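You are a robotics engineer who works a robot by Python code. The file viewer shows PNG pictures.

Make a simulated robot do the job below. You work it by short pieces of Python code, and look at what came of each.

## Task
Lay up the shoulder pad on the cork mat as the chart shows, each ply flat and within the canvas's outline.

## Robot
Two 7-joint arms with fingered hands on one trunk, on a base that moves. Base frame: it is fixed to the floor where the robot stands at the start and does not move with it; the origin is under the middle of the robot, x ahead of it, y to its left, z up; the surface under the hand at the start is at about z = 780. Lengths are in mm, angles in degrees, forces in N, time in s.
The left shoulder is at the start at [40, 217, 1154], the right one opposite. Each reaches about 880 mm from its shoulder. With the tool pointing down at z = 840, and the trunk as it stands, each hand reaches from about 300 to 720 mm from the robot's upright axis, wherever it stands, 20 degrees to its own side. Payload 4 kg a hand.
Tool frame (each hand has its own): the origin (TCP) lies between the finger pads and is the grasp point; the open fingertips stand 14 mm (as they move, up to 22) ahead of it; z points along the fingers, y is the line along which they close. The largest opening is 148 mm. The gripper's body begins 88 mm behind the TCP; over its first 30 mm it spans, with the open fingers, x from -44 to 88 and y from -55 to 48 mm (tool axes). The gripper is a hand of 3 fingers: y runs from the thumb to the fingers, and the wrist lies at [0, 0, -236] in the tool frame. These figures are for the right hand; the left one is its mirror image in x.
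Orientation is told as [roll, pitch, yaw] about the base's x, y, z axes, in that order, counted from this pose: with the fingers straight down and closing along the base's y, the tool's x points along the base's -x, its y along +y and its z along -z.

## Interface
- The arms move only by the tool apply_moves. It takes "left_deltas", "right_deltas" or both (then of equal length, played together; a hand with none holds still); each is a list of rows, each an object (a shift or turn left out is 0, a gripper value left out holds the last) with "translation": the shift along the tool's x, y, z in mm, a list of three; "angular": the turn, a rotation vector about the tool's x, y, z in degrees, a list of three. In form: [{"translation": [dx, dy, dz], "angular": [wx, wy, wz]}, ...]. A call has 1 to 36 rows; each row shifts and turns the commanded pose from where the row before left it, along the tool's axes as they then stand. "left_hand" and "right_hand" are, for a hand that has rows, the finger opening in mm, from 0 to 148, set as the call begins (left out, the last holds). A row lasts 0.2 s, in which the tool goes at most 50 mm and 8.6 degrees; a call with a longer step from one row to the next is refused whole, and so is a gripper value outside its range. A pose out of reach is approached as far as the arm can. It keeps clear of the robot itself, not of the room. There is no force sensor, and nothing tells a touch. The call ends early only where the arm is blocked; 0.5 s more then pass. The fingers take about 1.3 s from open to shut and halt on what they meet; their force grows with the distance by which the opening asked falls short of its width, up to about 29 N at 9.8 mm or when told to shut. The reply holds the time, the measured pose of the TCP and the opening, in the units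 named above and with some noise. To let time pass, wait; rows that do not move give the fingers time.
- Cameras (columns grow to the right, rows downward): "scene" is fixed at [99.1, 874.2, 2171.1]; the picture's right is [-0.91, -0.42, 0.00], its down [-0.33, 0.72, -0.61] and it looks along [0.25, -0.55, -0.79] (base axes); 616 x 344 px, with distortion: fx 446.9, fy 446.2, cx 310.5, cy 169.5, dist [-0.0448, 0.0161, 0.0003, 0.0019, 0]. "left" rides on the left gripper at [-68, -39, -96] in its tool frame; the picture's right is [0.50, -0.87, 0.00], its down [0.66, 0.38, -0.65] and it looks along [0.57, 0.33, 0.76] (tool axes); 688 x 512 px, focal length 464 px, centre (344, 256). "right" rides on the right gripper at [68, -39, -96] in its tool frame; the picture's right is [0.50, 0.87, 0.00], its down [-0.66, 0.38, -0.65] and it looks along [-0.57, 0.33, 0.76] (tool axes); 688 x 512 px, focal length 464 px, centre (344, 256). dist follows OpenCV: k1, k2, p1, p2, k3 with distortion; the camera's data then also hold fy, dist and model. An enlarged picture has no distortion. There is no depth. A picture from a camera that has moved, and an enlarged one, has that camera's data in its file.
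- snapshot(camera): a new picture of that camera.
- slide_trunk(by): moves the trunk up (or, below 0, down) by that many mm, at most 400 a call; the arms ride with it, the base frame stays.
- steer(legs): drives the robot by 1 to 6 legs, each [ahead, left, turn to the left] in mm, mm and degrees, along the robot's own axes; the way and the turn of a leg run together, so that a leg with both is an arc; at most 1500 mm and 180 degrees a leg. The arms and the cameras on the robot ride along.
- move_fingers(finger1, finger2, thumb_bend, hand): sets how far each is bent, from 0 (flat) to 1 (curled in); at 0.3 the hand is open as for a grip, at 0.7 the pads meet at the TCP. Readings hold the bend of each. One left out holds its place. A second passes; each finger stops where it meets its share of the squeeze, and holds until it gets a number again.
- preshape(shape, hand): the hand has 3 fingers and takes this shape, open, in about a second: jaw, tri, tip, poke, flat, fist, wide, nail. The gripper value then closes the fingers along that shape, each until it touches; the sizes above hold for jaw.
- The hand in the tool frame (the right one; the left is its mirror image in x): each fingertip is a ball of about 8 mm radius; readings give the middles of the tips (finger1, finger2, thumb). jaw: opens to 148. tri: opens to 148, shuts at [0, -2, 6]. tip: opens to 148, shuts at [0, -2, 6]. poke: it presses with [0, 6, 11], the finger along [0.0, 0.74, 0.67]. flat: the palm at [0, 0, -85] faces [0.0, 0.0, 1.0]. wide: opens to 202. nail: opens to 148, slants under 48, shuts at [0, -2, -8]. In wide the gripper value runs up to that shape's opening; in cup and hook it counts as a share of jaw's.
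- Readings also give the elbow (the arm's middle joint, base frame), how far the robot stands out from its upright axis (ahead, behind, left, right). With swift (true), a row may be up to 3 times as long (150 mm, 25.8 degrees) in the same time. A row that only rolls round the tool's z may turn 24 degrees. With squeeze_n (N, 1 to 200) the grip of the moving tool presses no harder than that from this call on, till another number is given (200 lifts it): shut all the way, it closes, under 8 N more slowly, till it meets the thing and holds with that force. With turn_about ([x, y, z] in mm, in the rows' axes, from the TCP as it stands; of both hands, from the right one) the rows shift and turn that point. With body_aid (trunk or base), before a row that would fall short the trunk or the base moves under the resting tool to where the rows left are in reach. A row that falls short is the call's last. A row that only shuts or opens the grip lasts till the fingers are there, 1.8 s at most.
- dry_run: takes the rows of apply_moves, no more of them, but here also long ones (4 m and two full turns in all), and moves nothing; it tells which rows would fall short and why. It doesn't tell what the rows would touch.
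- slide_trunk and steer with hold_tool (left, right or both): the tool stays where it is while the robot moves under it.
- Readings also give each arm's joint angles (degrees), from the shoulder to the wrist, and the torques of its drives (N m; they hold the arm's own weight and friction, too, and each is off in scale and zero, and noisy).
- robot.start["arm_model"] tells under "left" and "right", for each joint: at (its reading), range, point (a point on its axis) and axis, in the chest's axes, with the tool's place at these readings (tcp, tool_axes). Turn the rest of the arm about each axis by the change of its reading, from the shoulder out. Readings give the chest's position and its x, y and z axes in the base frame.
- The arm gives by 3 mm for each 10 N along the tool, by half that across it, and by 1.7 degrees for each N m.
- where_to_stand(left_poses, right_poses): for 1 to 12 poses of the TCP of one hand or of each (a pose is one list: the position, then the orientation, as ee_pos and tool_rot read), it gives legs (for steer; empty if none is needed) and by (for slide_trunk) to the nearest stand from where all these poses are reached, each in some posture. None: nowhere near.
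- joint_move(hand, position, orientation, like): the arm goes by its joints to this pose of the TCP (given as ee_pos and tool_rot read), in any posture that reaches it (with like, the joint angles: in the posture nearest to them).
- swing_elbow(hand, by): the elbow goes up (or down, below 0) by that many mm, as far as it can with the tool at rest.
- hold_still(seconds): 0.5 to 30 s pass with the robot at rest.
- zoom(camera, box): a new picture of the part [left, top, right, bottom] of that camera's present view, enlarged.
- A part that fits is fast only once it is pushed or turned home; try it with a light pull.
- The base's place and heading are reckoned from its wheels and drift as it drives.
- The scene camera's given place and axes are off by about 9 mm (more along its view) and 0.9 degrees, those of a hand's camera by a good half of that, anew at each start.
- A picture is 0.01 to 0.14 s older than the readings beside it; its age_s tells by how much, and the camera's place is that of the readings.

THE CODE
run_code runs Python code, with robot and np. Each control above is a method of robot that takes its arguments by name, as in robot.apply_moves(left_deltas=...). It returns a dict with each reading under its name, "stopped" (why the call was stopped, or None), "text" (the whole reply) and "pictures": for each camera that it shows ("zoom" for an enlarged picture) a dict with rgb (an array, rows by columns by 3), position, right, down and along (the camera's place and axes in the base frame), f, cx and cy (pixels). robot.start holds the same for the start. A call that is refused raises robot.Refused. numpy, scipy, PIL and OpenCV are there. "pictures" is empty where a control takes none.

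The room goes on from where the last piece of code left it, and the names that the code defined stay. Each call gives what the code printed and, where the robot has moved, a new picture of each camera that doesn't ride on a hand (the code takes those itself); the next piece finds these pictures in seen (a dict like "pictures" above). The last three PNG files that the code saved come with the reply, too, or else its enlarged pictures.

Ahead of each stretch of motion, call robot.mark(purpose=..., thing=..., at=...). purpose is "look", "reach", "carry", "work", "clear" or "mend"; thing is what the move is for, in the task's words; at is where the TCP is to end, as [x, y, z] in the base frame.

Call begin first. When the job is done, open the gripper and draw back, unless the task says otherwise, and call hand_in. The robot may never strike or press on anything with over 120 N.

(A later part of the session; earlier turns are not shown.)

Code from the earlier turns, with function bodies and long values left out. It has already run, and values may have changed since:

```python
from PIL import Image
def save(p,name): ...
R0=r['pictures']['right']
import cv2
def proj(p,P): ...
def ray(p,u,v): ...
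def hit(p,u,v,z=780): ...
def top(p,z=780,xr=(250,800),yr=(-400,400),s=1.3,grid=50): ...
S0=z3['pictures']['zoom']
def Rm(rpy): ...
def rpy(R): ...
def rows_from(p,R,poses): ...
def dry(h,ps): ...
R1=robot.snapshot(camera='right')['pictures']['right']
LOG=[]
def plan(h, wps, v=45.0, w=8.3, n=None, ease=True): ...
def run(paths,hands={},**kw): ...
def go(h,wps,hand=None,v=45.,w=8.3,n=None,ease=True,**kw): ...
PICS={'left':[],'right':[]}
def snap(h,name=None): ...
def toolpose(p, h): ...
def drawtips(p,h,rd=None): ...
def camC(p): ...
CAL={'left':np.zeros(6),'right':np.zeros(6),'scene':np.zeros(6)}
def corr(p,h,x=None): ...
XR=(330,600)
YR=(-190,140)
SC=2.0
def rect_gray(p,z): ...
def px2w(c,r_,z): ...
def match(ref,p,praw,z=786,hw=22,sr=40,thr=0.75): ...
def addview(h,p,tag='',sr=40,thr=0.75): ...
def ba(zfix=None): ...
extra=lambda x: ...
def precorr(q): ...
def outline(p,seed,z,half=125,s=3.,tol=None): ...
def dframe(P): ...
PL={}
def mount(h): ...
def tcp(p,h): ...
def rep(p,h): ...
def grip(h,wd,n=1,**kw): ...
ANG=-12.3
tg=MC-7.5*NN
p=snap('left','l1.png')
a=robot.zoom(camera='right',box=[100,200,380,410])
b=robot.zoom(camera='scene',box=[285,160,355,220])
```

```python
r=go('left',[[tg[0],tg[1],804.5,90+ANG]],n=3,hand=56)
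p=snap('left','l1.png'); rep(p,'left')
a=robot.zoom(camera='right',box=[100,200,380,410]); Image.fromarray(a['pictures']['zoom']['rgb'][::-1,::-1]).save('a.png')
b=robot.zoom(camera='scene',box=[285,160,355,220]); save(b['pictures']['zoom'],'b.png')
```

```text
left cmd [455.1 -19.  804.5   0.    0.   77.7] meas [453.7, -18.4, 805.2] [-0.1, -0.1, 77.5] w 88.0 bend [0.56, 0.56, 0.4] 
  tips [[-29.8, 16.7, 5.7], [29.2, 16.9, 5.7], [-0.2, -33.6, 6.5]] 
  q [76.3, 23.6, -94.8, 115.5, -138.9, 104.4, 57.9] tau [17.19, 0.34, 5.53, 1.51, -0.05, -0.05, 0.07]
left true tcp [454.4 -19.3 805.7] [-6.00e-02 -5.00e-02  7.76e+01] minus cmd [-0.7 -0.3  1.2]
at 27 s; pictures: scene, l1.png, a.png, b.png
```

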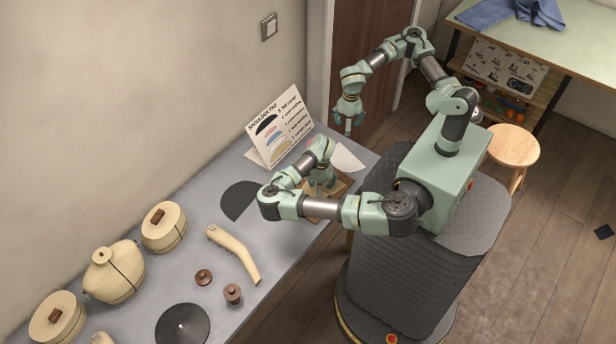

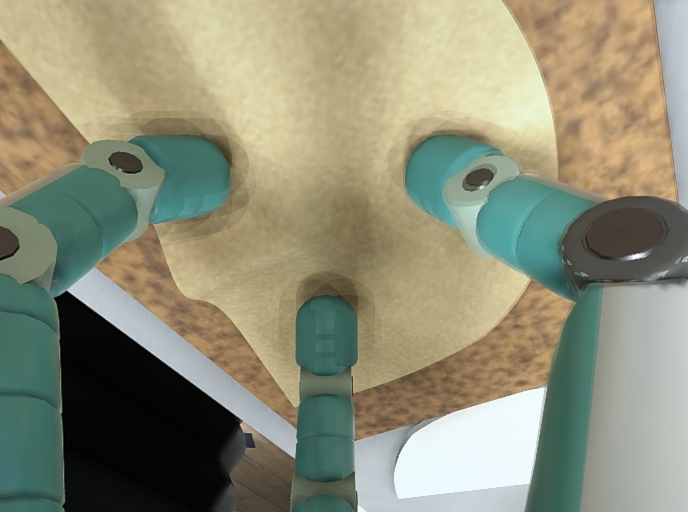

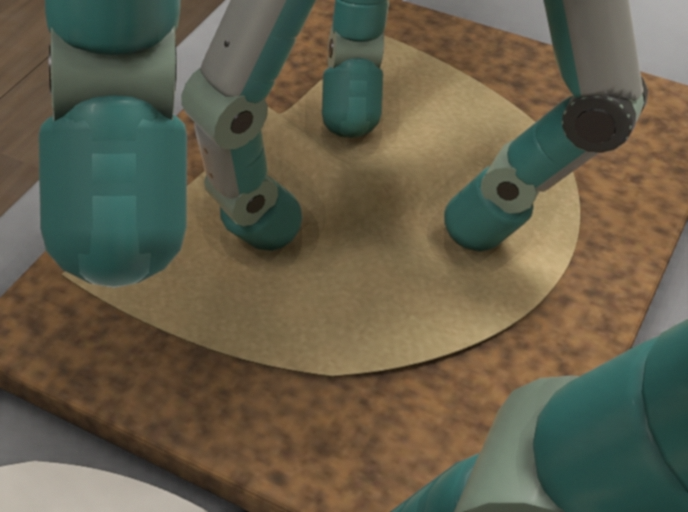

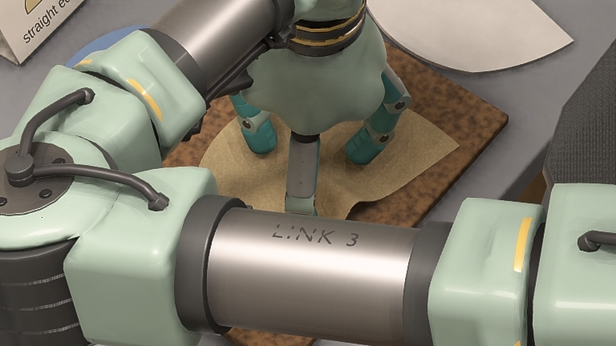

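```python
r=robot.hold_still(seconds=0.5); LOG.append(r); print(r['left_width'],r['left_bend'],r['left_fingertips'],r['time'])
p=snap('left','l1.png'); rep(p,'left')
pr=snap('right')
b=robot.zoom(camera='scene',box=[285,160,355,220])['pictures']['zoom']
kw=dict(z=788,xr=(340,580),yr=(-160,120),s=2)
Image.fromarray(np.hstack([top(corr(p,'left'),**kw),top(corr(pr,'right'),**kw),top(corr(b,'scene'),**kw)])).save('b.png')
```

```text
56.4 [0.55, 0.55, 0.55] [[-29.5, 18.2, 6.4], [30.7, 18.3, 5.5], [0.3, -35.6, 5.9]] 27.2
left true tcp [454.5 -19.2 805.6] [ 4.000e-02 -8.000e-02  7.762e+01] minus cmd [-0.6 -0.2  1.1]
at 27 s; pictures: scene, l1.png, b.png
```

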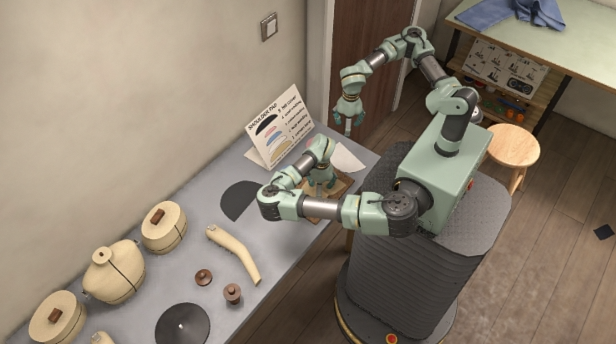

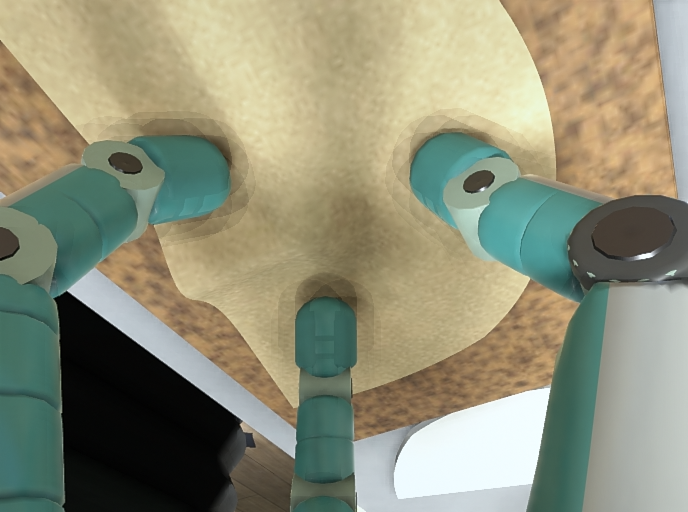

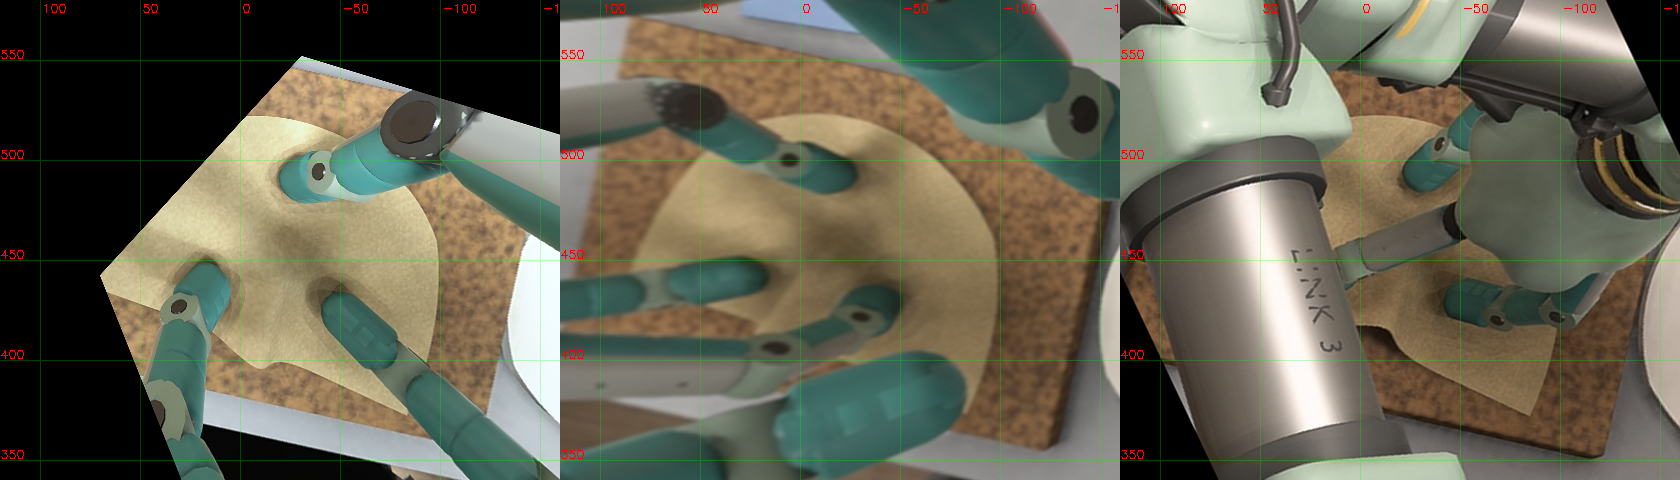

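```python
robot.mark(purpose='work',thing='canvas base',at=[455,-19,802])
r=go('left',[[tg[0],tg[1],801.7,90+ANG]])
p=snap('left'); rep(p,'left')
r=grip('left',84,n=3)
p=snap('left','l1.png'); rep(p,'left')
pr=snap('right')
b=robot.zoom(camera='scene',box=[285,160,355,220])['pictures']['zoom']
Image.fromarray(np.hstack([top(corr(p,'left'),**kw),top(corr(pr,'right'),**kw),top(corr(b,'scene'),**kw)])).save('b.png')
```

```text
left cmd [455.1 -19.  801.7   0.    0.   77.7] meas [453.5, -19.2, 806.0] [0.0, 0.1, 77.5] w 56.6 bend [0.55, 0.55, 0.55] 
  tips [[-30.9, 18.1, 5.3], [30.7, 18.3, 5.5], [0.3, -35.6, 5.9]] 
  q [76.2, 23.6, -94.7, 115.3, -138.8, 104.3, 57.8] tau [13.98, 1.1, 3.97, 0.35, -0.16, -0.17, -0.01]
left true tcp [455.9 -18.6 804.7] [ 6.000e-02 -7.000e-02  7.752e+01] minus cmd [0.8 0.3 3. ]
left cmd [455.1 -19.  801.7   0.    0.   77.7] meas [455.3, -19.8, 803.3] [-0.2, 0.1, 77.6] w 53.7 bend [0.59, 0.59, 0.55] 
  tips [[-26.0, 14.8, 3.3], [24.7, 14.1, 4.4], [-0.2, -32.7, 4.5]] 
  q [76.1, 23.7, -94.8, 115.3, -139.1, 104.2, 57.9] tau [15.76, 0.2, 4.51, 1.29, 0.22, 0.1, 0.02]
left true tcp [455.4 -19.5 803.5] [-2.100e-01 -6.000e-02  7.755e+01] minus cmd [ 0.2 -0.5  1.8]
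at 29 s; pictures: scene, l1.png, b.png
```

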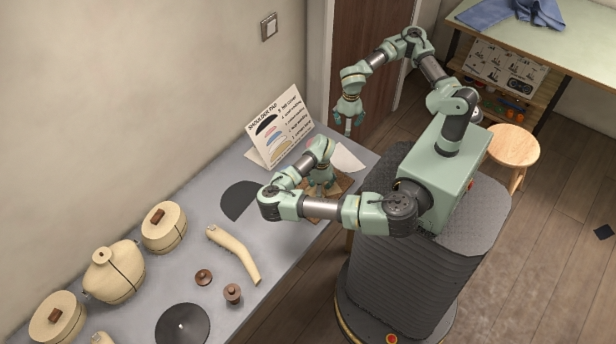

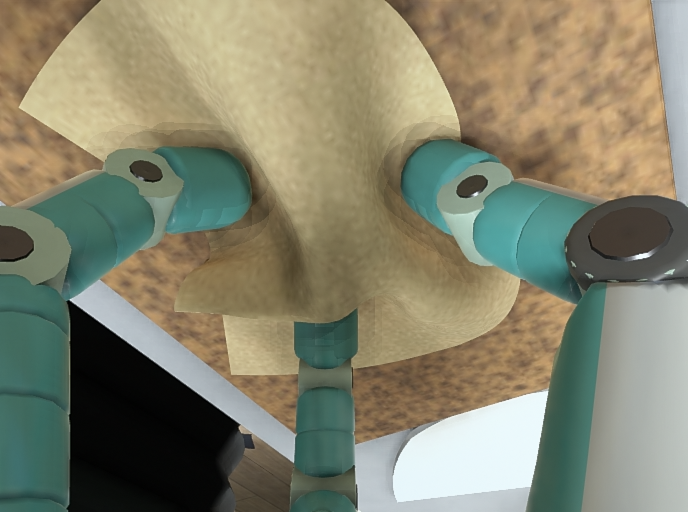

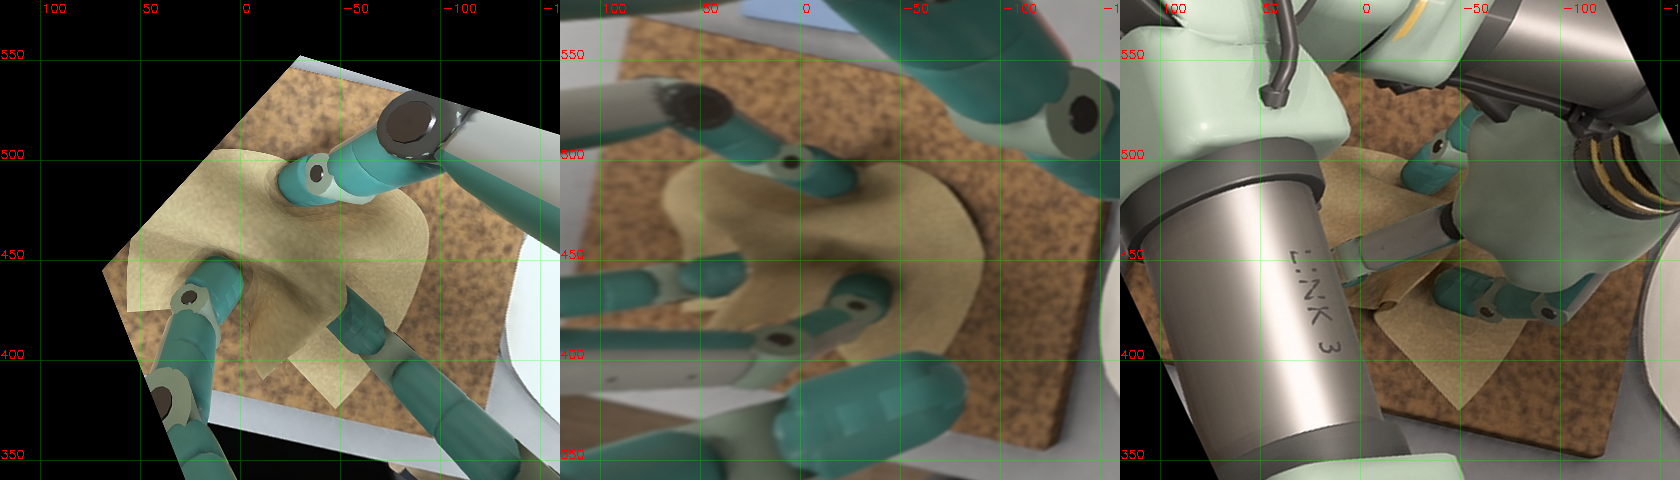

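```python
print(LOG[-1]['text'])
r=robot.hold_still(seconds=0.5); LOG.append(r); print(r['left_width'],r['left_bend'],r['left_fingertips'],r['time'])
p=snap('left','l1.png'); rep(p,'left')
a=robot.zoom(camera='right',box=[100,200,380,410]); Image.fromarray(a['pictures']['zoom']['rgb'][::-1,::-1]).save('a.png')
```

```text
time: 29.3
left_ee_pos: [455.3, -19.8, 803.3]
left_tool_rot: [-0.2, 0.1, 77.6]
left_width: 53.7
left_shape: jaw
left_bend: [0.59, 0.59, 0.55]
left_fingertips: [[-26.0, 14.8, 3.3], [24.7, 14.1, 4.4], [-0.2, -32.7, 4.5]]
left_joint angles: [76.1, 23.7, -94.8, 115.3, -139.1, 104.2, 57.9]
left_joint torques: [15.76, 0.2, 4.51, 1.29, 0.22, 0.1, 0.02]
left_elbow: [484.7, 258.3, 1071.1]
right_ee_pos: [444.0, -242.8, 935.0]
right_tool_rot: [0.0, -0.1, 79.7]
right_width: 58.7
right_shape: jaw
right_bend: [0.54, 0.54, 0.54]
right_fingertips: [[32.1, 19.5, 6.1], [-31.9, 18.9, 6.4], [0.7, -39.2, 6.1]]
right_joint angles: [98.7, 40.3, -97.7, 119.4, -117.2, 102.2, 46.7]
right_joint torques: [16.87, -0.65, 7.28, -0.93, -0.08, 0.15, -0.02]
right_elbow: [307.1, -487.3, 1196.4]
left joints allow a turn about the tool's z of: [250.0, -130.0]
trunk travel left (down, up): [-325.0, 181.0]
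robot x, y, heading: [55.5, -7.7, -10.3]
stands out: [500.0, 276.0, 395.0, 498.0]
chest position: [59.4, -7.5, 1154.2]
chest axes: [[0.9841, -0.1774, -0.0043], [0.1774, 0.9841, 0.0006], [0.0041, -0.0013, 1.0]]
50.8 [0.59, 0.59, 0.55] [[-26.0, 15.2, 5.2], [24.7, 14.2, 5.4], [-0.4, -33.3, 5.2]] 29.9
left true tcp [455.5 -19.5 803.9] [-0.12 -0.08 77.53] minus cmd [ 0.4 -0.5  2.2]
at 30 s; pictures: scene, l1.png, a.png
```

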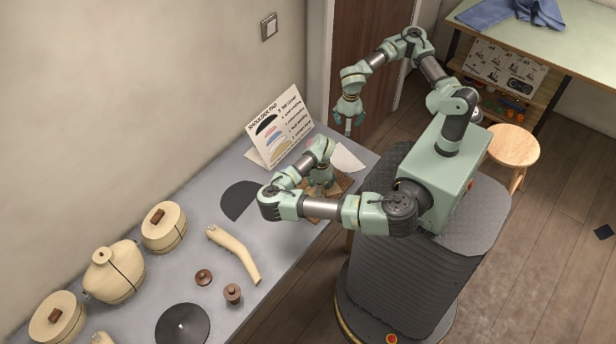

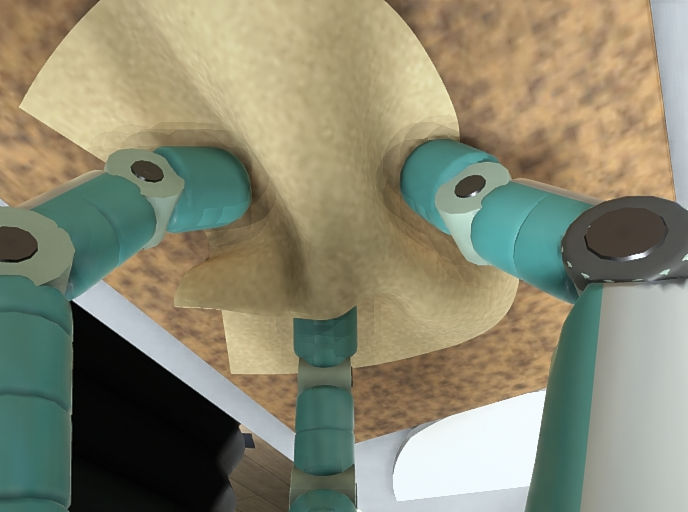

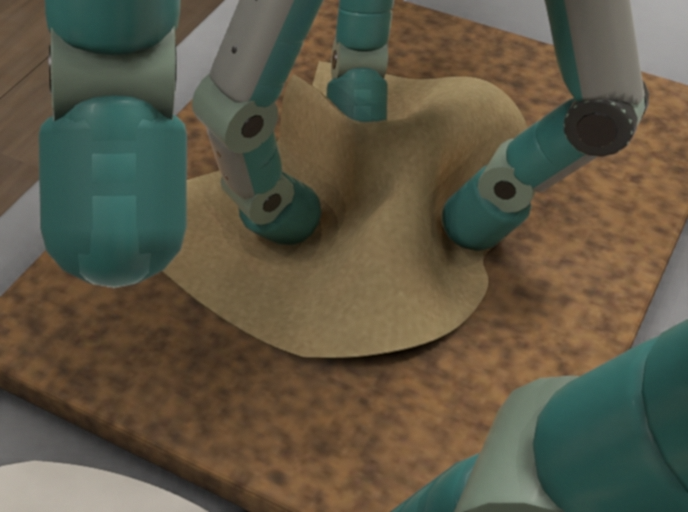

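```python
robot.mark(purpose='mend',thing='canvas base',at=[455,-19,804])
r=robot.move_fingers(finger1=0.47,finger2=0.47,thumb_bend=0.47,hand='left'); LOG.append(r); print(r['left_width'],r['left_bend'],r['left_fingertips'],r['time'],r['left_joint torques'])
p=snap('left','l1.png'); rep(p,'left')
a=robot.zoom(camera='right',box=[100,200,380,410]); Image.fromarray(a['pictures']['zoom']['rgb'][::-1,::-1]).save('a.png')
kw=dict(z=791,xr=(340,580),yr=(-160,120),s=2)
pr=snap('right')
b=robot.zoom(camera='scene',box=[285,160,355,220])['pictures']['zoom']
Image.fromarray(np.hstack([top(corr(p,'left'),**kw),top(corr(pr,'right'),**kw),top(corr(b,'scene'),**kw)])).save('b.png')
```

```text
69.9 [0.49, 0.48, 0.47] [[-40.5, 23.9, 6.3], [42.0, 24.9, 5.6], [0.3, -49.3, 5.3]] 30.8 [14.74, -0.18, 3.73, 1.04, 0.09, 0.03, 0.02]
left true tcp [455.8 -18.7 804.6] [ 5.000e-02 -1.000e-01  7.745e+01] minus cmd [0.6 0.3 2.9]
at 31 s; pictures: scene, l1.png, a.png, b.png
```

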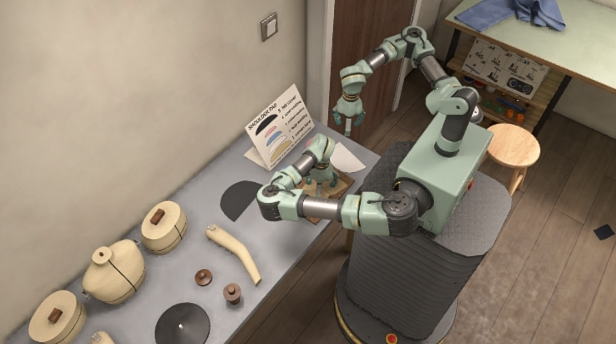

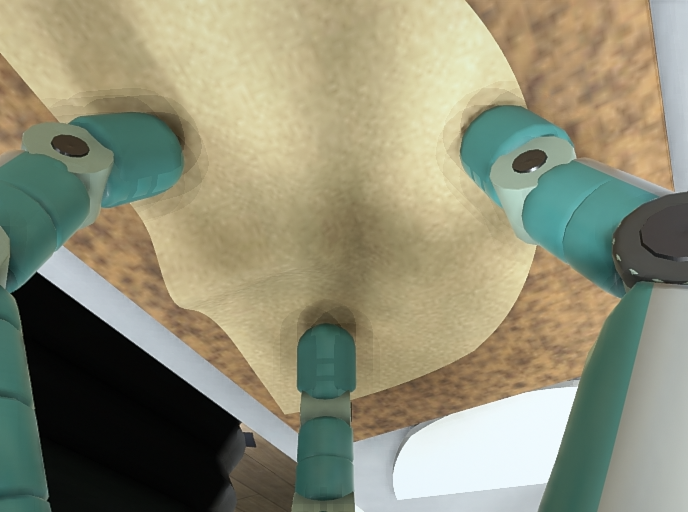

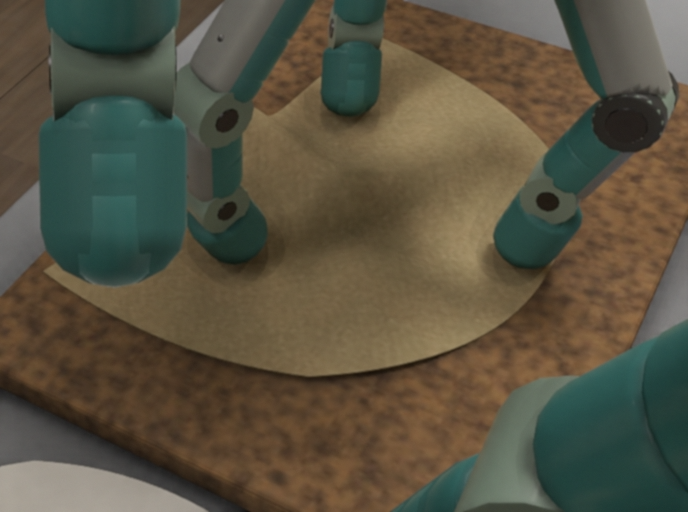

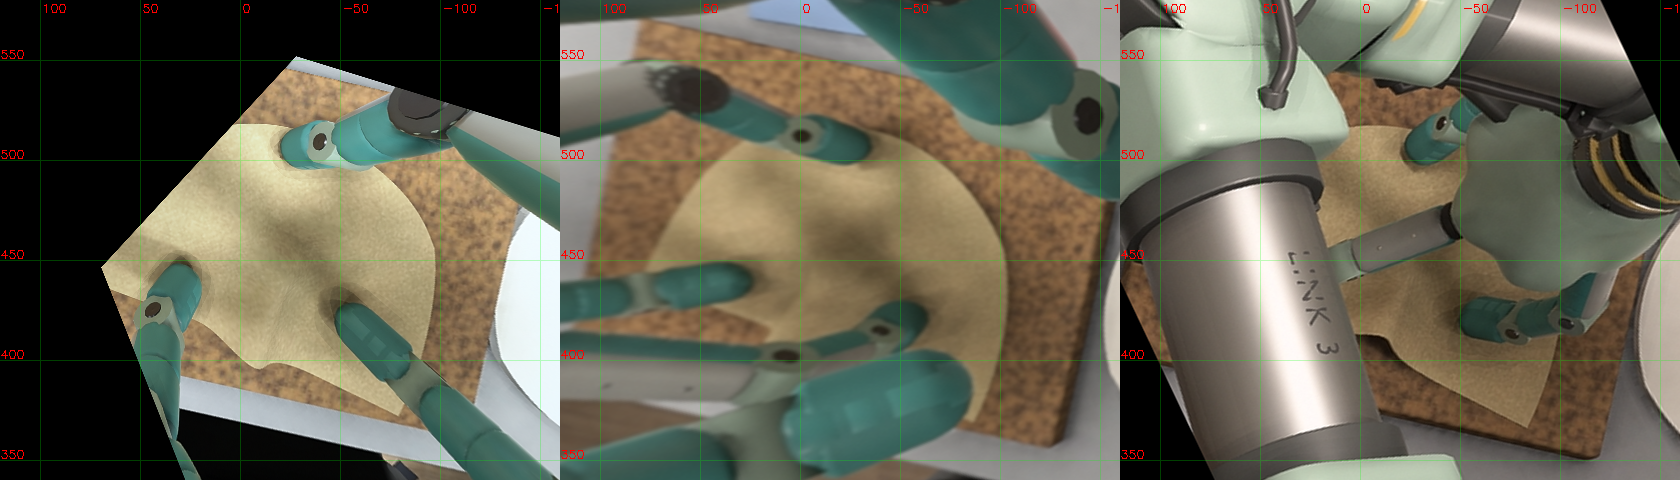

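```python
def fingers(h,a,b,c):
    r=robot.move_fingers(finger1=a,finger2=b,thumb_bend=c,hand=h); LOG.append(r); print(r[h+'_width'],r[h+'_bend'],r[h+'_fingertips'],r['time'],r[h+'_joint torques']); return r
def look3(h='left'):
    p=snap('left'); pr=snap('right'); q=p if h=='left' else pr; save(q,'l1.png'); rep(q,h)
    b=robot.zoom(camera='scene',box=[285,160,355,220])['pictures']['zoom']
    Image.fromarray(np.hstack([top(corr(p,'left'),**kw),top(corr(pr,'right'),**kw),top(corr(b,'scene'),**kw)])).save('b.png')
    return p,pr,b
fingers('left',0.435,0.435,0.455)
p,pr,b=look3()
```

```text
77.8 [0.46, 0.46, 0.45] [[-46.2, 26.7, 5.8], [45.5, 26.5, 5.5], [0.0, -54.0, 6.6]] 31.7 [14.72, 0.67, 4.31, 1.26, 0.1, -0.04, 0.05]
left true tcp [455.8 -18.6 804.3] [ 6.000e-02 -1.000e-01  7.744e+01] minus cmd [0.7 0.4 2.6]
at 32 s; pictures: scene, l1.png, b.png
```

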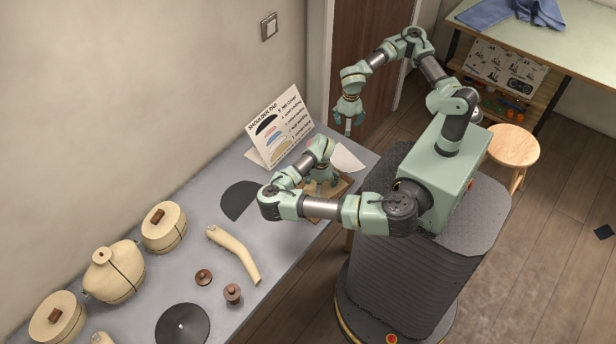

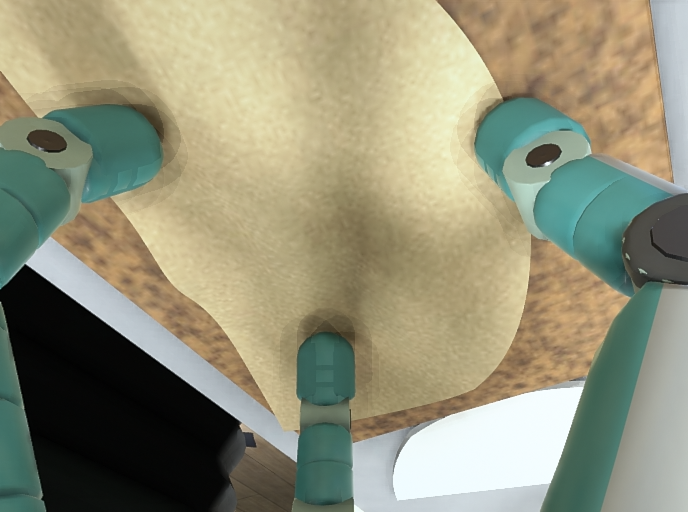

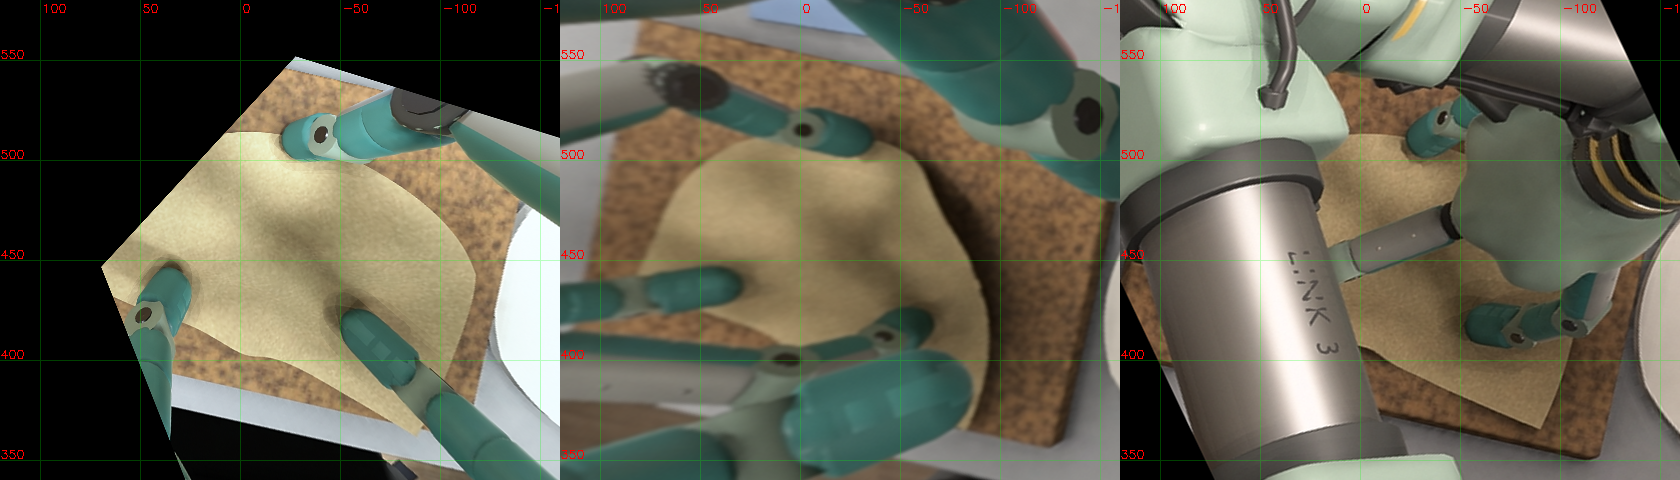

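```python
robot.mark(purpose='clear',thing='canvas base',at=[455,-19,845])
r=go('left',[[tg[0],tg[1],845,90+ANG]],v=15)
p,pr,b=look3()
a=robot.zoom(camera='right',box=[100,200,380,410]); Image.fromarray(a['pictures']['zoom']['rgb'][::-1,::-1]).save('a.png')
```

```text
left cmd [455.1 -19.  845.    0.    0.   77.7] meas [455.9, -18.7, 845.9] [-0.1, -0.1, 77.6] w 81.8 bend [0.43, 0.43, 0.45] 
  tips [[-50.4, 28.8, 6.0], [49.6, 29.3, 5.4], [0.0, -54.0, 6.6]] 
  q [80.6, 23.8, -92.3, 117.3, -135.1, 107.5, 57.3] tau [17.55, -0.29, 6.14, 0.67, 0.09, -0.04, 0.04]
left true tcp [456.  -19.4 845.3] [-3.000e-02 -1.000e-02  7.759e+01] minus cmd [ 0.9 -0.5  0.3]
at 33 s; pictures: scene, l1.png, b.png, a.png
```

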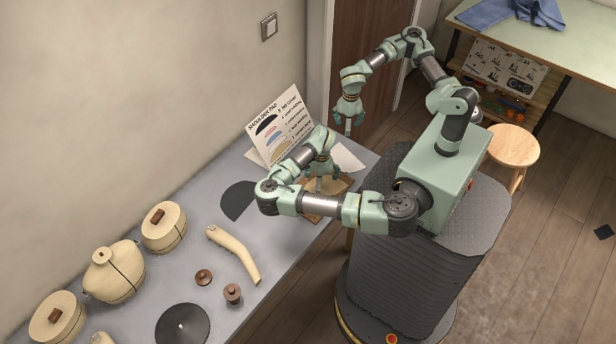

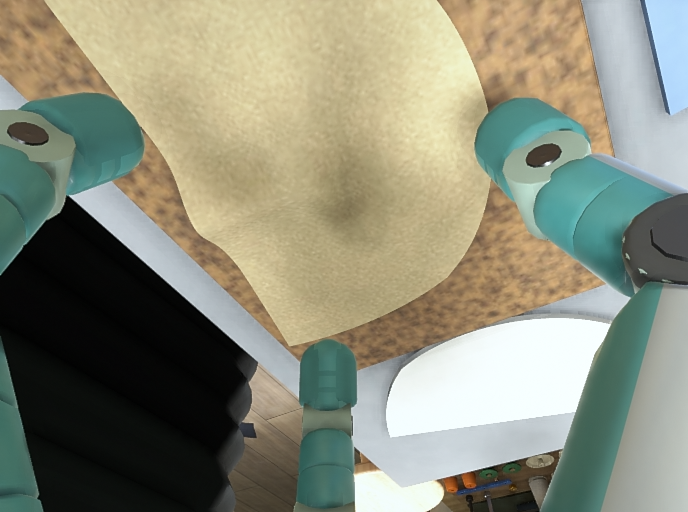

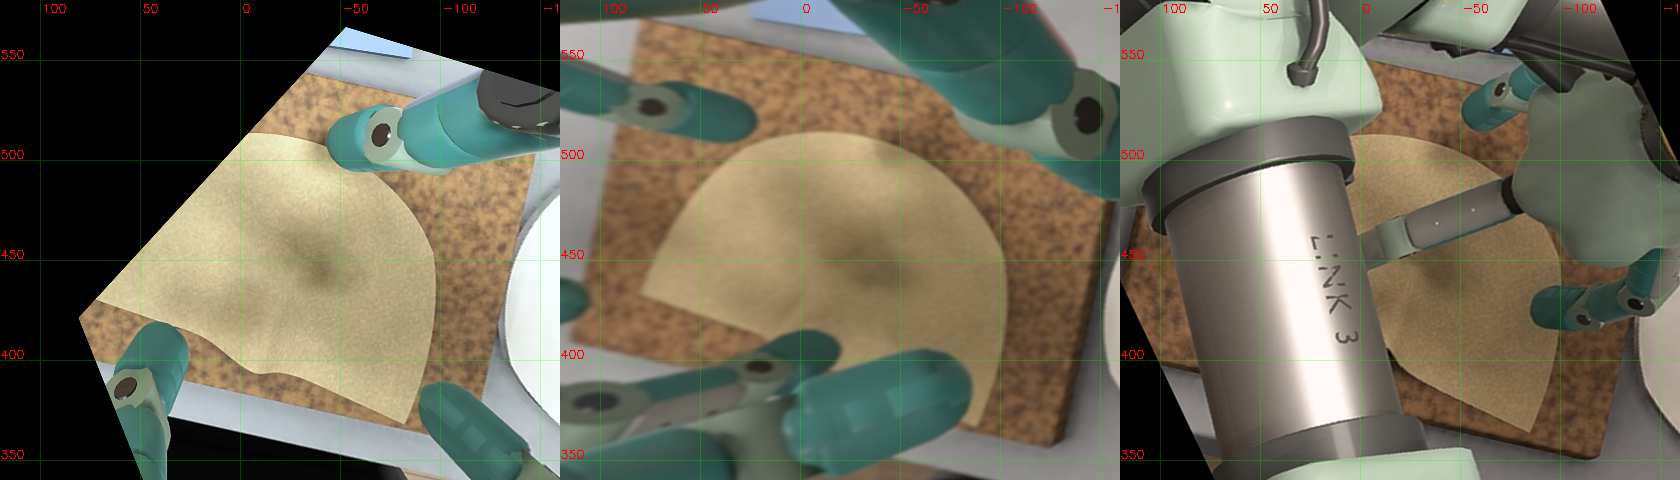

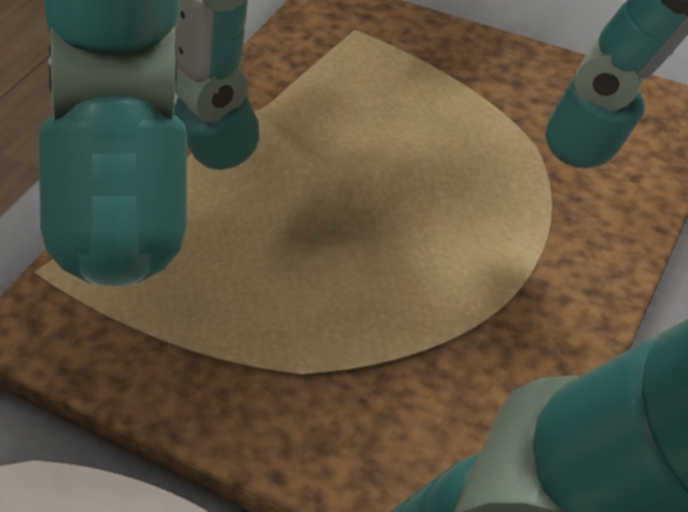

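```python
a=robot.zoom(camera='left',box=[130,120,400,330]); save(a['pictures']['zoom'],'a.png')
a2=robot.zoom(camera='right',box=[160,280,300,385]); Image.fromarray(a2['pictures']['zoom']['rgb'][::-1,::-1]).save('c.png')
def rect_gray(p,z):
    im=top(p,z=z,xr=XR,yr=YR,s=SC,grid=0)
    hsv=cv2.cvtColor(im,cv2.COLOR_RGB2HSV)
    m=((hsv[...,0]>6)&(hsv[...,0]<20)&(hsv[...,1]>50)).astype(np.uint8)
    m=cv2.morphologyEx(m,cv2.MORPH_CLOSE,np.ones((7,7),np.uint8))
    g=cv2.GaussianBlur(im.astype(np.float32).mean(2),(0,0),1.5); g=g-cv2.GaussianBlur(g,(0,0),10)
    return g,m
print([ (i,np.round(q['cmd'][0])) for i,q in enumerate(PICS['left'])])
for i in (6,7,len(PICS['left'])-1): addview('left',PICS['left'][i],thr=0.85)
addview('right',PICS['right'][2],thr=0.85)
x=ba(zfix=790)
```

```text
[(0, array([510., 162., 975.])), (1, array([530., 169., 850.])), (2, array([535., 168., 793.])), (3, array([535., 168., 790.])), (4, array([535., 168., 790.])), (5, array([535., 168., 790.])), (6, array([530., 155., 865.])), (7, array([455., -19., 862.])), (8, array([455., -19., 815.])), (9, array([455., -19., 800.])), (10, array([455., -19., 800.])), (11, array([455., -19., 804.])), (12, array([455., -19., 804.])), (13, array([455., -19., 804.])), (14, array([455., -19., 802.])), (15, array([455., -19., 802.])), (16, array([455., -19., 802.])), (17, array([455., -19., 802.])), (18, array([455., -19., 802.])), (19, array([455., -19., 845.]))]
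left  16
left  16
left  8
right  64
rms [0.15, 0.2, 0.09, 0.13, 0.06, 0.21, 0.24, 0.2, 0.11]
left [ 7.37  1.71 -3.22  0.78 -0.42  0.43] +- [0.26 0.25 0.28 0.03 0.04 0.05]
right [ 4.13 -0.31 -4.52 -0.28  0.21  0.51] +- [0.52 0.82 0.29 0.13 0.07 0.04]
scene [ 5.98 -1.12 -7.34 -0.08  0.22 -0.38] +- [4.82 4.84 2.74 0.16 0.16 0.09]
z,pre [ 7.8995e+02 -1.6700e+00 -2.5600e+00 -1.2000e-01] +- [0.3  0.11 0.11 0.09]
at 33 s; pictures: a.png, c.png
```

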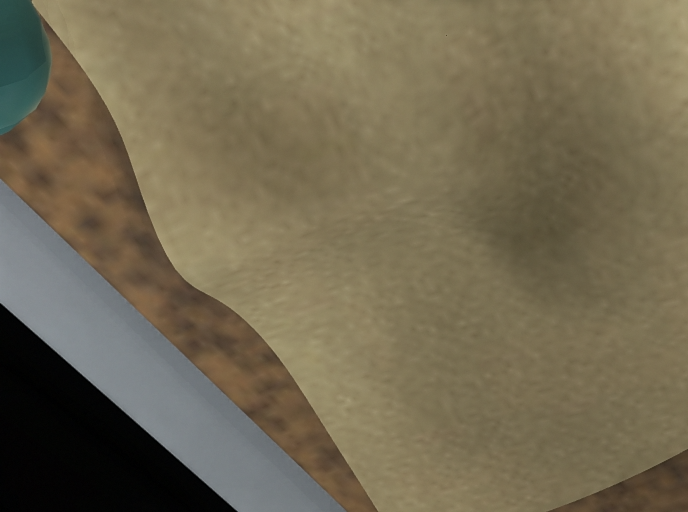

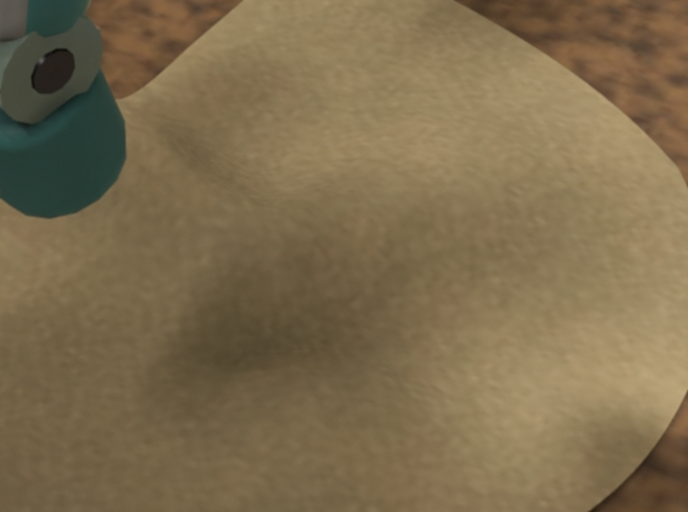

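```python
CAL['left'],CAL['right'],CAL['scene']=x[0:6].copy(),x[6:12].copy(),x[12:18].copy(); PRE=x[19:22].copy()
R0c=precorr(corr(R0,'right')); R1c=corr(R1,'right'); S0c=corr(S0,'scene')
for nm,p_,seed,zz,tol in (('canvas',R0c,(532,165),781,17),('felt',R0c,(715,130),782,22),('blue',R1c,(602,-30),783,13),('pink',R1c,(572,-232),783,13),('feltS',S0c,(715,130),782,20),('white',corr(PICS['left'][0],'left'),(425,-205),783,9)):
    P,vis=outline(p_,seed,zz,tol=tol); d=dframe(P); PL[nm]=d
    print(nm,{k:np.round(v,1) for k,v in d.items() if k!='Q'})
def tmpl(nm,o,ang):
    a=np.radians(ang); n=np.array([np.cos(a),np.sin(a)]); t=np.array([-n[1],n[0]]); Q=PL[nm]['Q']
    return np.array(o)+Q[:,:1]*n+Q[:,1:]*t
def topo(p,outs,z=791,xr=(340,580),yr=(-160,120),s=2,grid=50):
    im=top(p,z=z,xr=xr,yr=yr,s=s,grid=grid)
    for P,col in outs: cv2.polylines(im,[np.round(np.c_[(yr[1]-P[:,1])*s,(xr[1]-P[:,0])*s]*8).astype(np.int32)],True,col,1,cv2.LINE_AA,3)
    return im
r=robot.hold_still(seconds=3); LOG.append(r)
p=snap('left','l1.png'); pr=snap('right'); b=robot.zoom(camera='scene',box=[285,160,355,220])['pictures']['zoom']
o=[(tmpl('canvas',(401,-4),-20),(255,0,0))]
Image.fromarray(np.hstack([topo(corr(p,'left'),o),topo(corr(pr,'right'),o),topo(corr(b,'scene'),o)])).save('b.png')
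```

```text
canvas {'o': array([526.9, 122.8]), 'ang': np.float64(77.2), 'L': np.float64(190.4), 'D': np.float64(115.9), 'cen': array([50.4, -0.2])}
felt {'o': array([666.4, 138.6]), 'ang': np.float64(-8.1), 'L': np.float64(189.9), 'D': np.float64(115.2), 'cen': array([50.1,  0.3])}
blue {'o': array([565.7, -28.9]), 'ang': np.float64(-8.9), 'L': np.float64(136.0), 'D': np.float64(78.5), 'cen': array([34.2, -0. ])}
pink {'o': array([ 545.9, -224.6]), 'ang': np.float64(-18.8), 'L': np.float64(100.0), 'D': np.float64(58.0), 'cen': array([25.2, -0.1])}
feltS {'o': array([667.2, 139.4]), 'ang': np.float64(-8.1), 'L': np.float64(190.2), 'D': np.float64(115.5), 'cen': array([50.2,  0.2])}
white {'o': array([ 408.6, -242.3]), 'ang': np.float64(62.2), 'L': np.float64(165.2), 'D': np.float64(98.0), 'cen': array([42.5, -0.4])}
at 36 s; pictures: scene, l1.png, b.png
```

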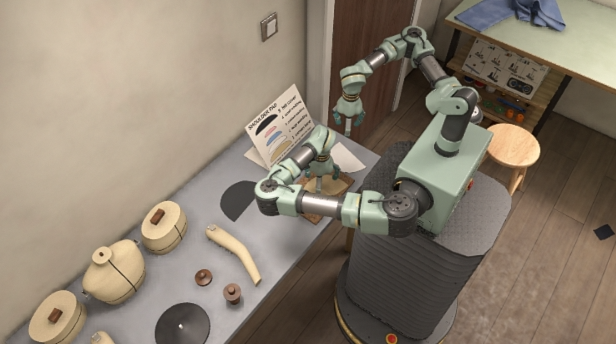

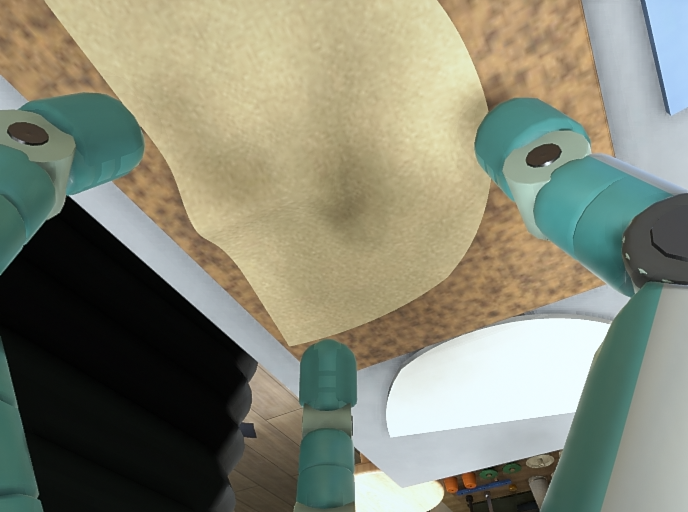

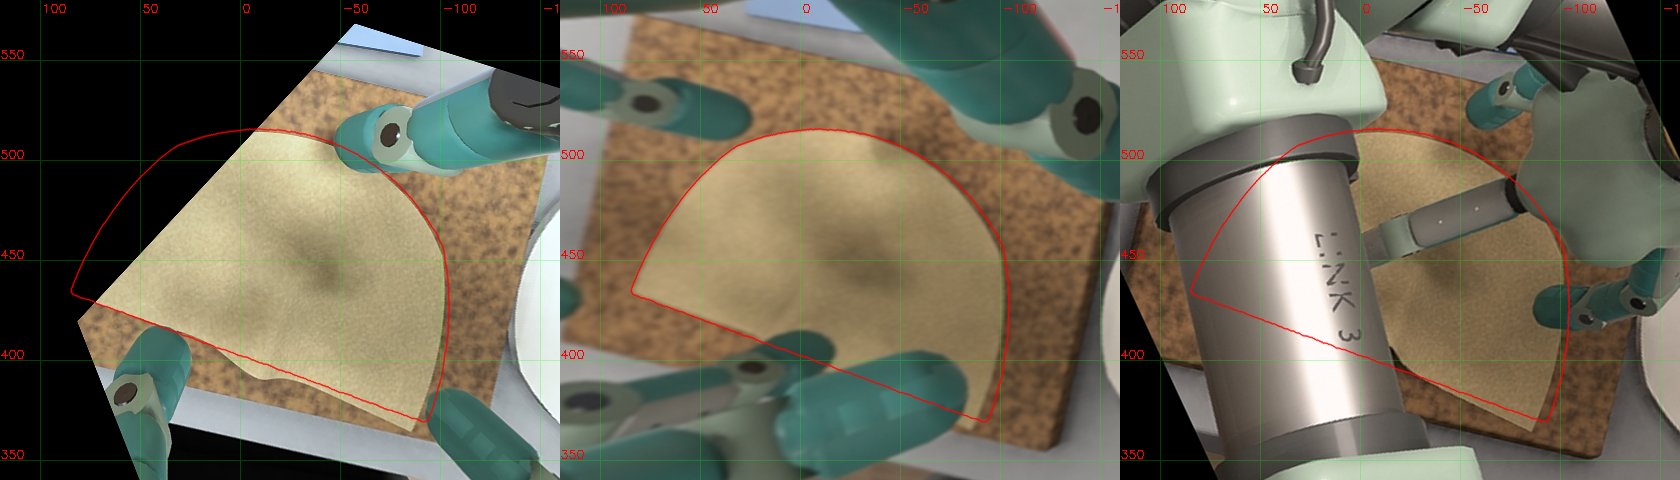

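```python
robot.mark(purpose='work',thing='canvas base',at=[397,-73,803])
r=go('left',[[398,-61,830,77.7],[394,-64.4,815,77.7]],hand=10,v=25)
p=snap('left','l1.png'); rep(p,'left')
r=go('left',[[394,-64.4,803.2,77.7]],v=8)
p=snap('left'); rep(p,'left')
r=go('left',[[397.5,-73,803.2,82.7]],n=4)
p=snap('left','l1.png'); rep(p,'left'); pr=snap('right'); b=robot.zoom(camera='scene',box=[285,160,355,220])['pictures']['zoom']
Image.fromarray(np.hstack([topo(corr(p,'left'),o),topo(corr(pr,'right'),o),topo(corr(b,'scene'),o)])).save('b.png')
a=robot.zoom(camera='right',box=[100,200,380,410]); Image.fromarray(a['pictures']['zoom']['rgb'][::-1,::-1]).save('a.png')
```

```text
left cmd [394.  -64.4 815.    0.    0.   77.7] meas [393.2, -64.6, 816.1] [-0.1, -0.1, 77.6] w 16.6 bend [0.68, 0.68, 0.67] 
  tips [[-12.2, 7.6, 3.4], [11.9, 6.7, 2.7], [0.0, -10.6, 4.1]] 
  q [76.0, 14.1, -95.0, 119.8, -141.4, 109.2, 69.1] tau [15.99, -0.12, 5.77, 1.7, -0.02, -0.19, -0.04]
left true tcp [394.2 -64.2 814.6] [ 5.000e-02 -1.100e-01  7.764e+01] minus cmd [ 0.2  0.2 -0.4]
left cmd [394.  -64.4 803.2   0.    0.   77.7] meas [393.6, -65.8, 804.5] [-0.1, 0.0, 77.6] w 9.0 bend [0.68, 0.68, 0.68] 
  tips [[-11.1, 6.2, 6.5], [11.1, 5.5, 5.6], [0.2, -13.0, 6.4]] 
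  q [74.9, 14.2, -95.8, 119.2, -142.4, 108.2, 69.1] tau [14.61, 0.2, 4.63, 1.51, 0.21, -0.02, 0.03]
left true tcp [394.9 -64.7 805.2] [-1.300e-01  5.000e-02  7.763e+01] minus cmd [ 0.9 -0.3  2. ]
left cmd [397.5 -73.  803.2   0.    0.   82.7] meas [396.9, -72.1, 805.2] [0.0, -0.3, 82.7] w 10.6 bend [0.68, 0.68, 0.67] 
  tips [[-11.1, 6.2, 6.5], [11.1, 7.0, 7.0], [0.2, -13.0, 6.4]] 
  q [74.3, 13.1, -94.9, 117.2, -142.8, 109.4, 72.6] tau [15.06, -0.86, 5.13, 1.24, -0.14, -0.26, 0.02]
left true tcp [397.9 -72.8 804.1] [ 4.000e-02 -2.600e-01  8.266e+01] minus cmd [0.4 0.2 0.9]
at 40 s; pictures: scene, l1.png, b.png, a.png
```

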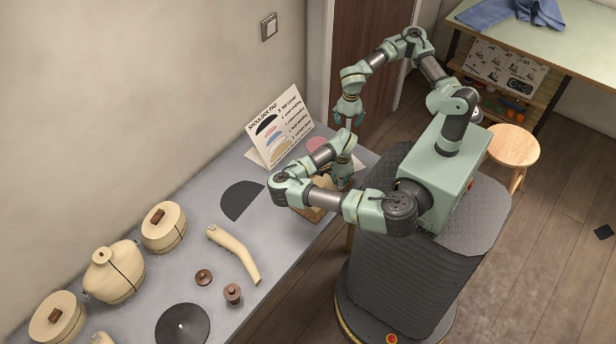

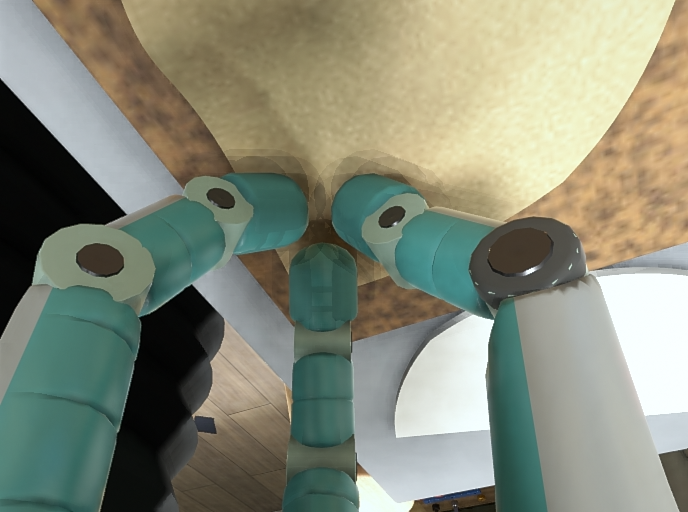

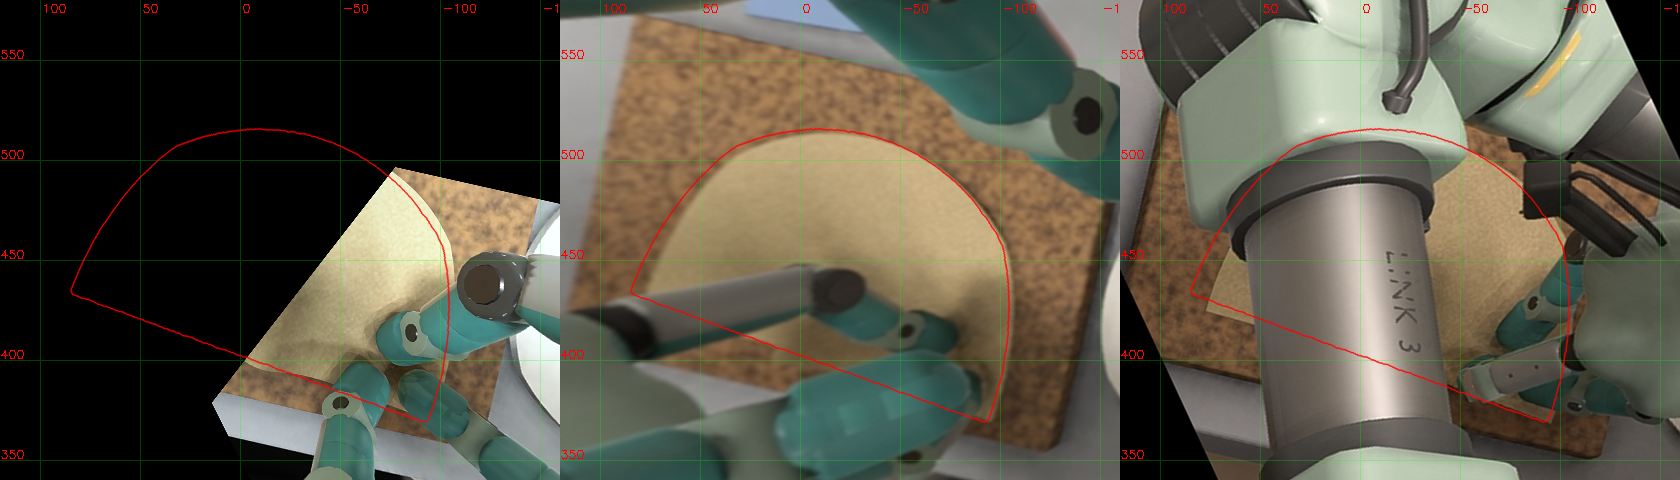

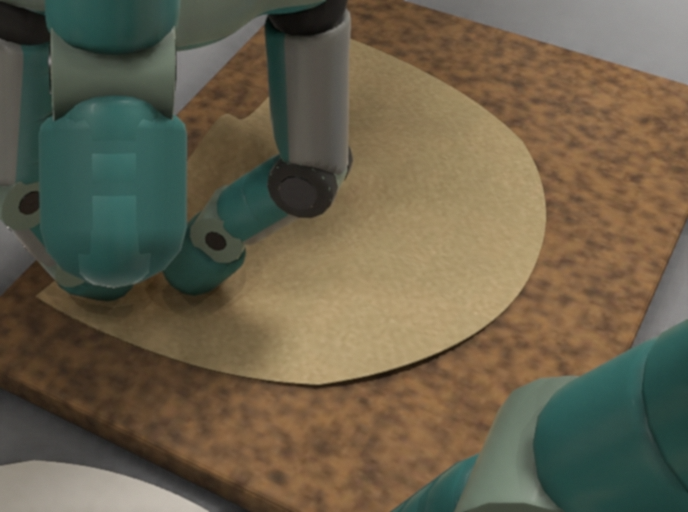

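```python
robot.mark(purpose='mend',thing='canvas base',at=[412,-16,803])
r=go('left',[[398,-72,820,82.7],[405,-45,835,80],[412,-16,832,78]],v=22)
p=snap('left','l1.png'); rep(p,'left'); pr=snap('right'); b=robot.zoom(camera='scene',box=[285,160,355,220])['pictures']['zoom']
Image.fromarray(np.hstack([topo(corr(p,'left'),o),topo(corr(pr,'right'),o),topo(corr(b,'scene'),o)])).save('b.png')
a=robot.zoom(camera='right',box=[180,260,340,380]); Image.fromarray(a['pictures']['zoom']['rgb'][::-1,::-1]).save('a.png')
```

```text
left cmd [412. -16. 832.   0.   0.  78.] meas [410.3, -15.7, 832.0] [-0.1, -0.1, 78.4] w 10.6 bend [0.67, 0.67, 0.67] 
  tips [[-10.2, 7.4, 6.2], [11.1, 7.0, 7.0], [0.2, -13.0, 6.4]] 
  q [78.1, 22.7, -94.0, 125.1, -139.1, 108.9, 66.3] tau [16.04, 0.19, 5.59, 1.37, 0.01, -0.09, 0.02]
left true tcp [410.8 -15.5 832.2] [ 6.000e-02 -2.100e-01  7.823e+01] minus cmd [-1.2  0.5  0.2]
at 42 s; pictures: scene, l1.png, b.png, a.png
```

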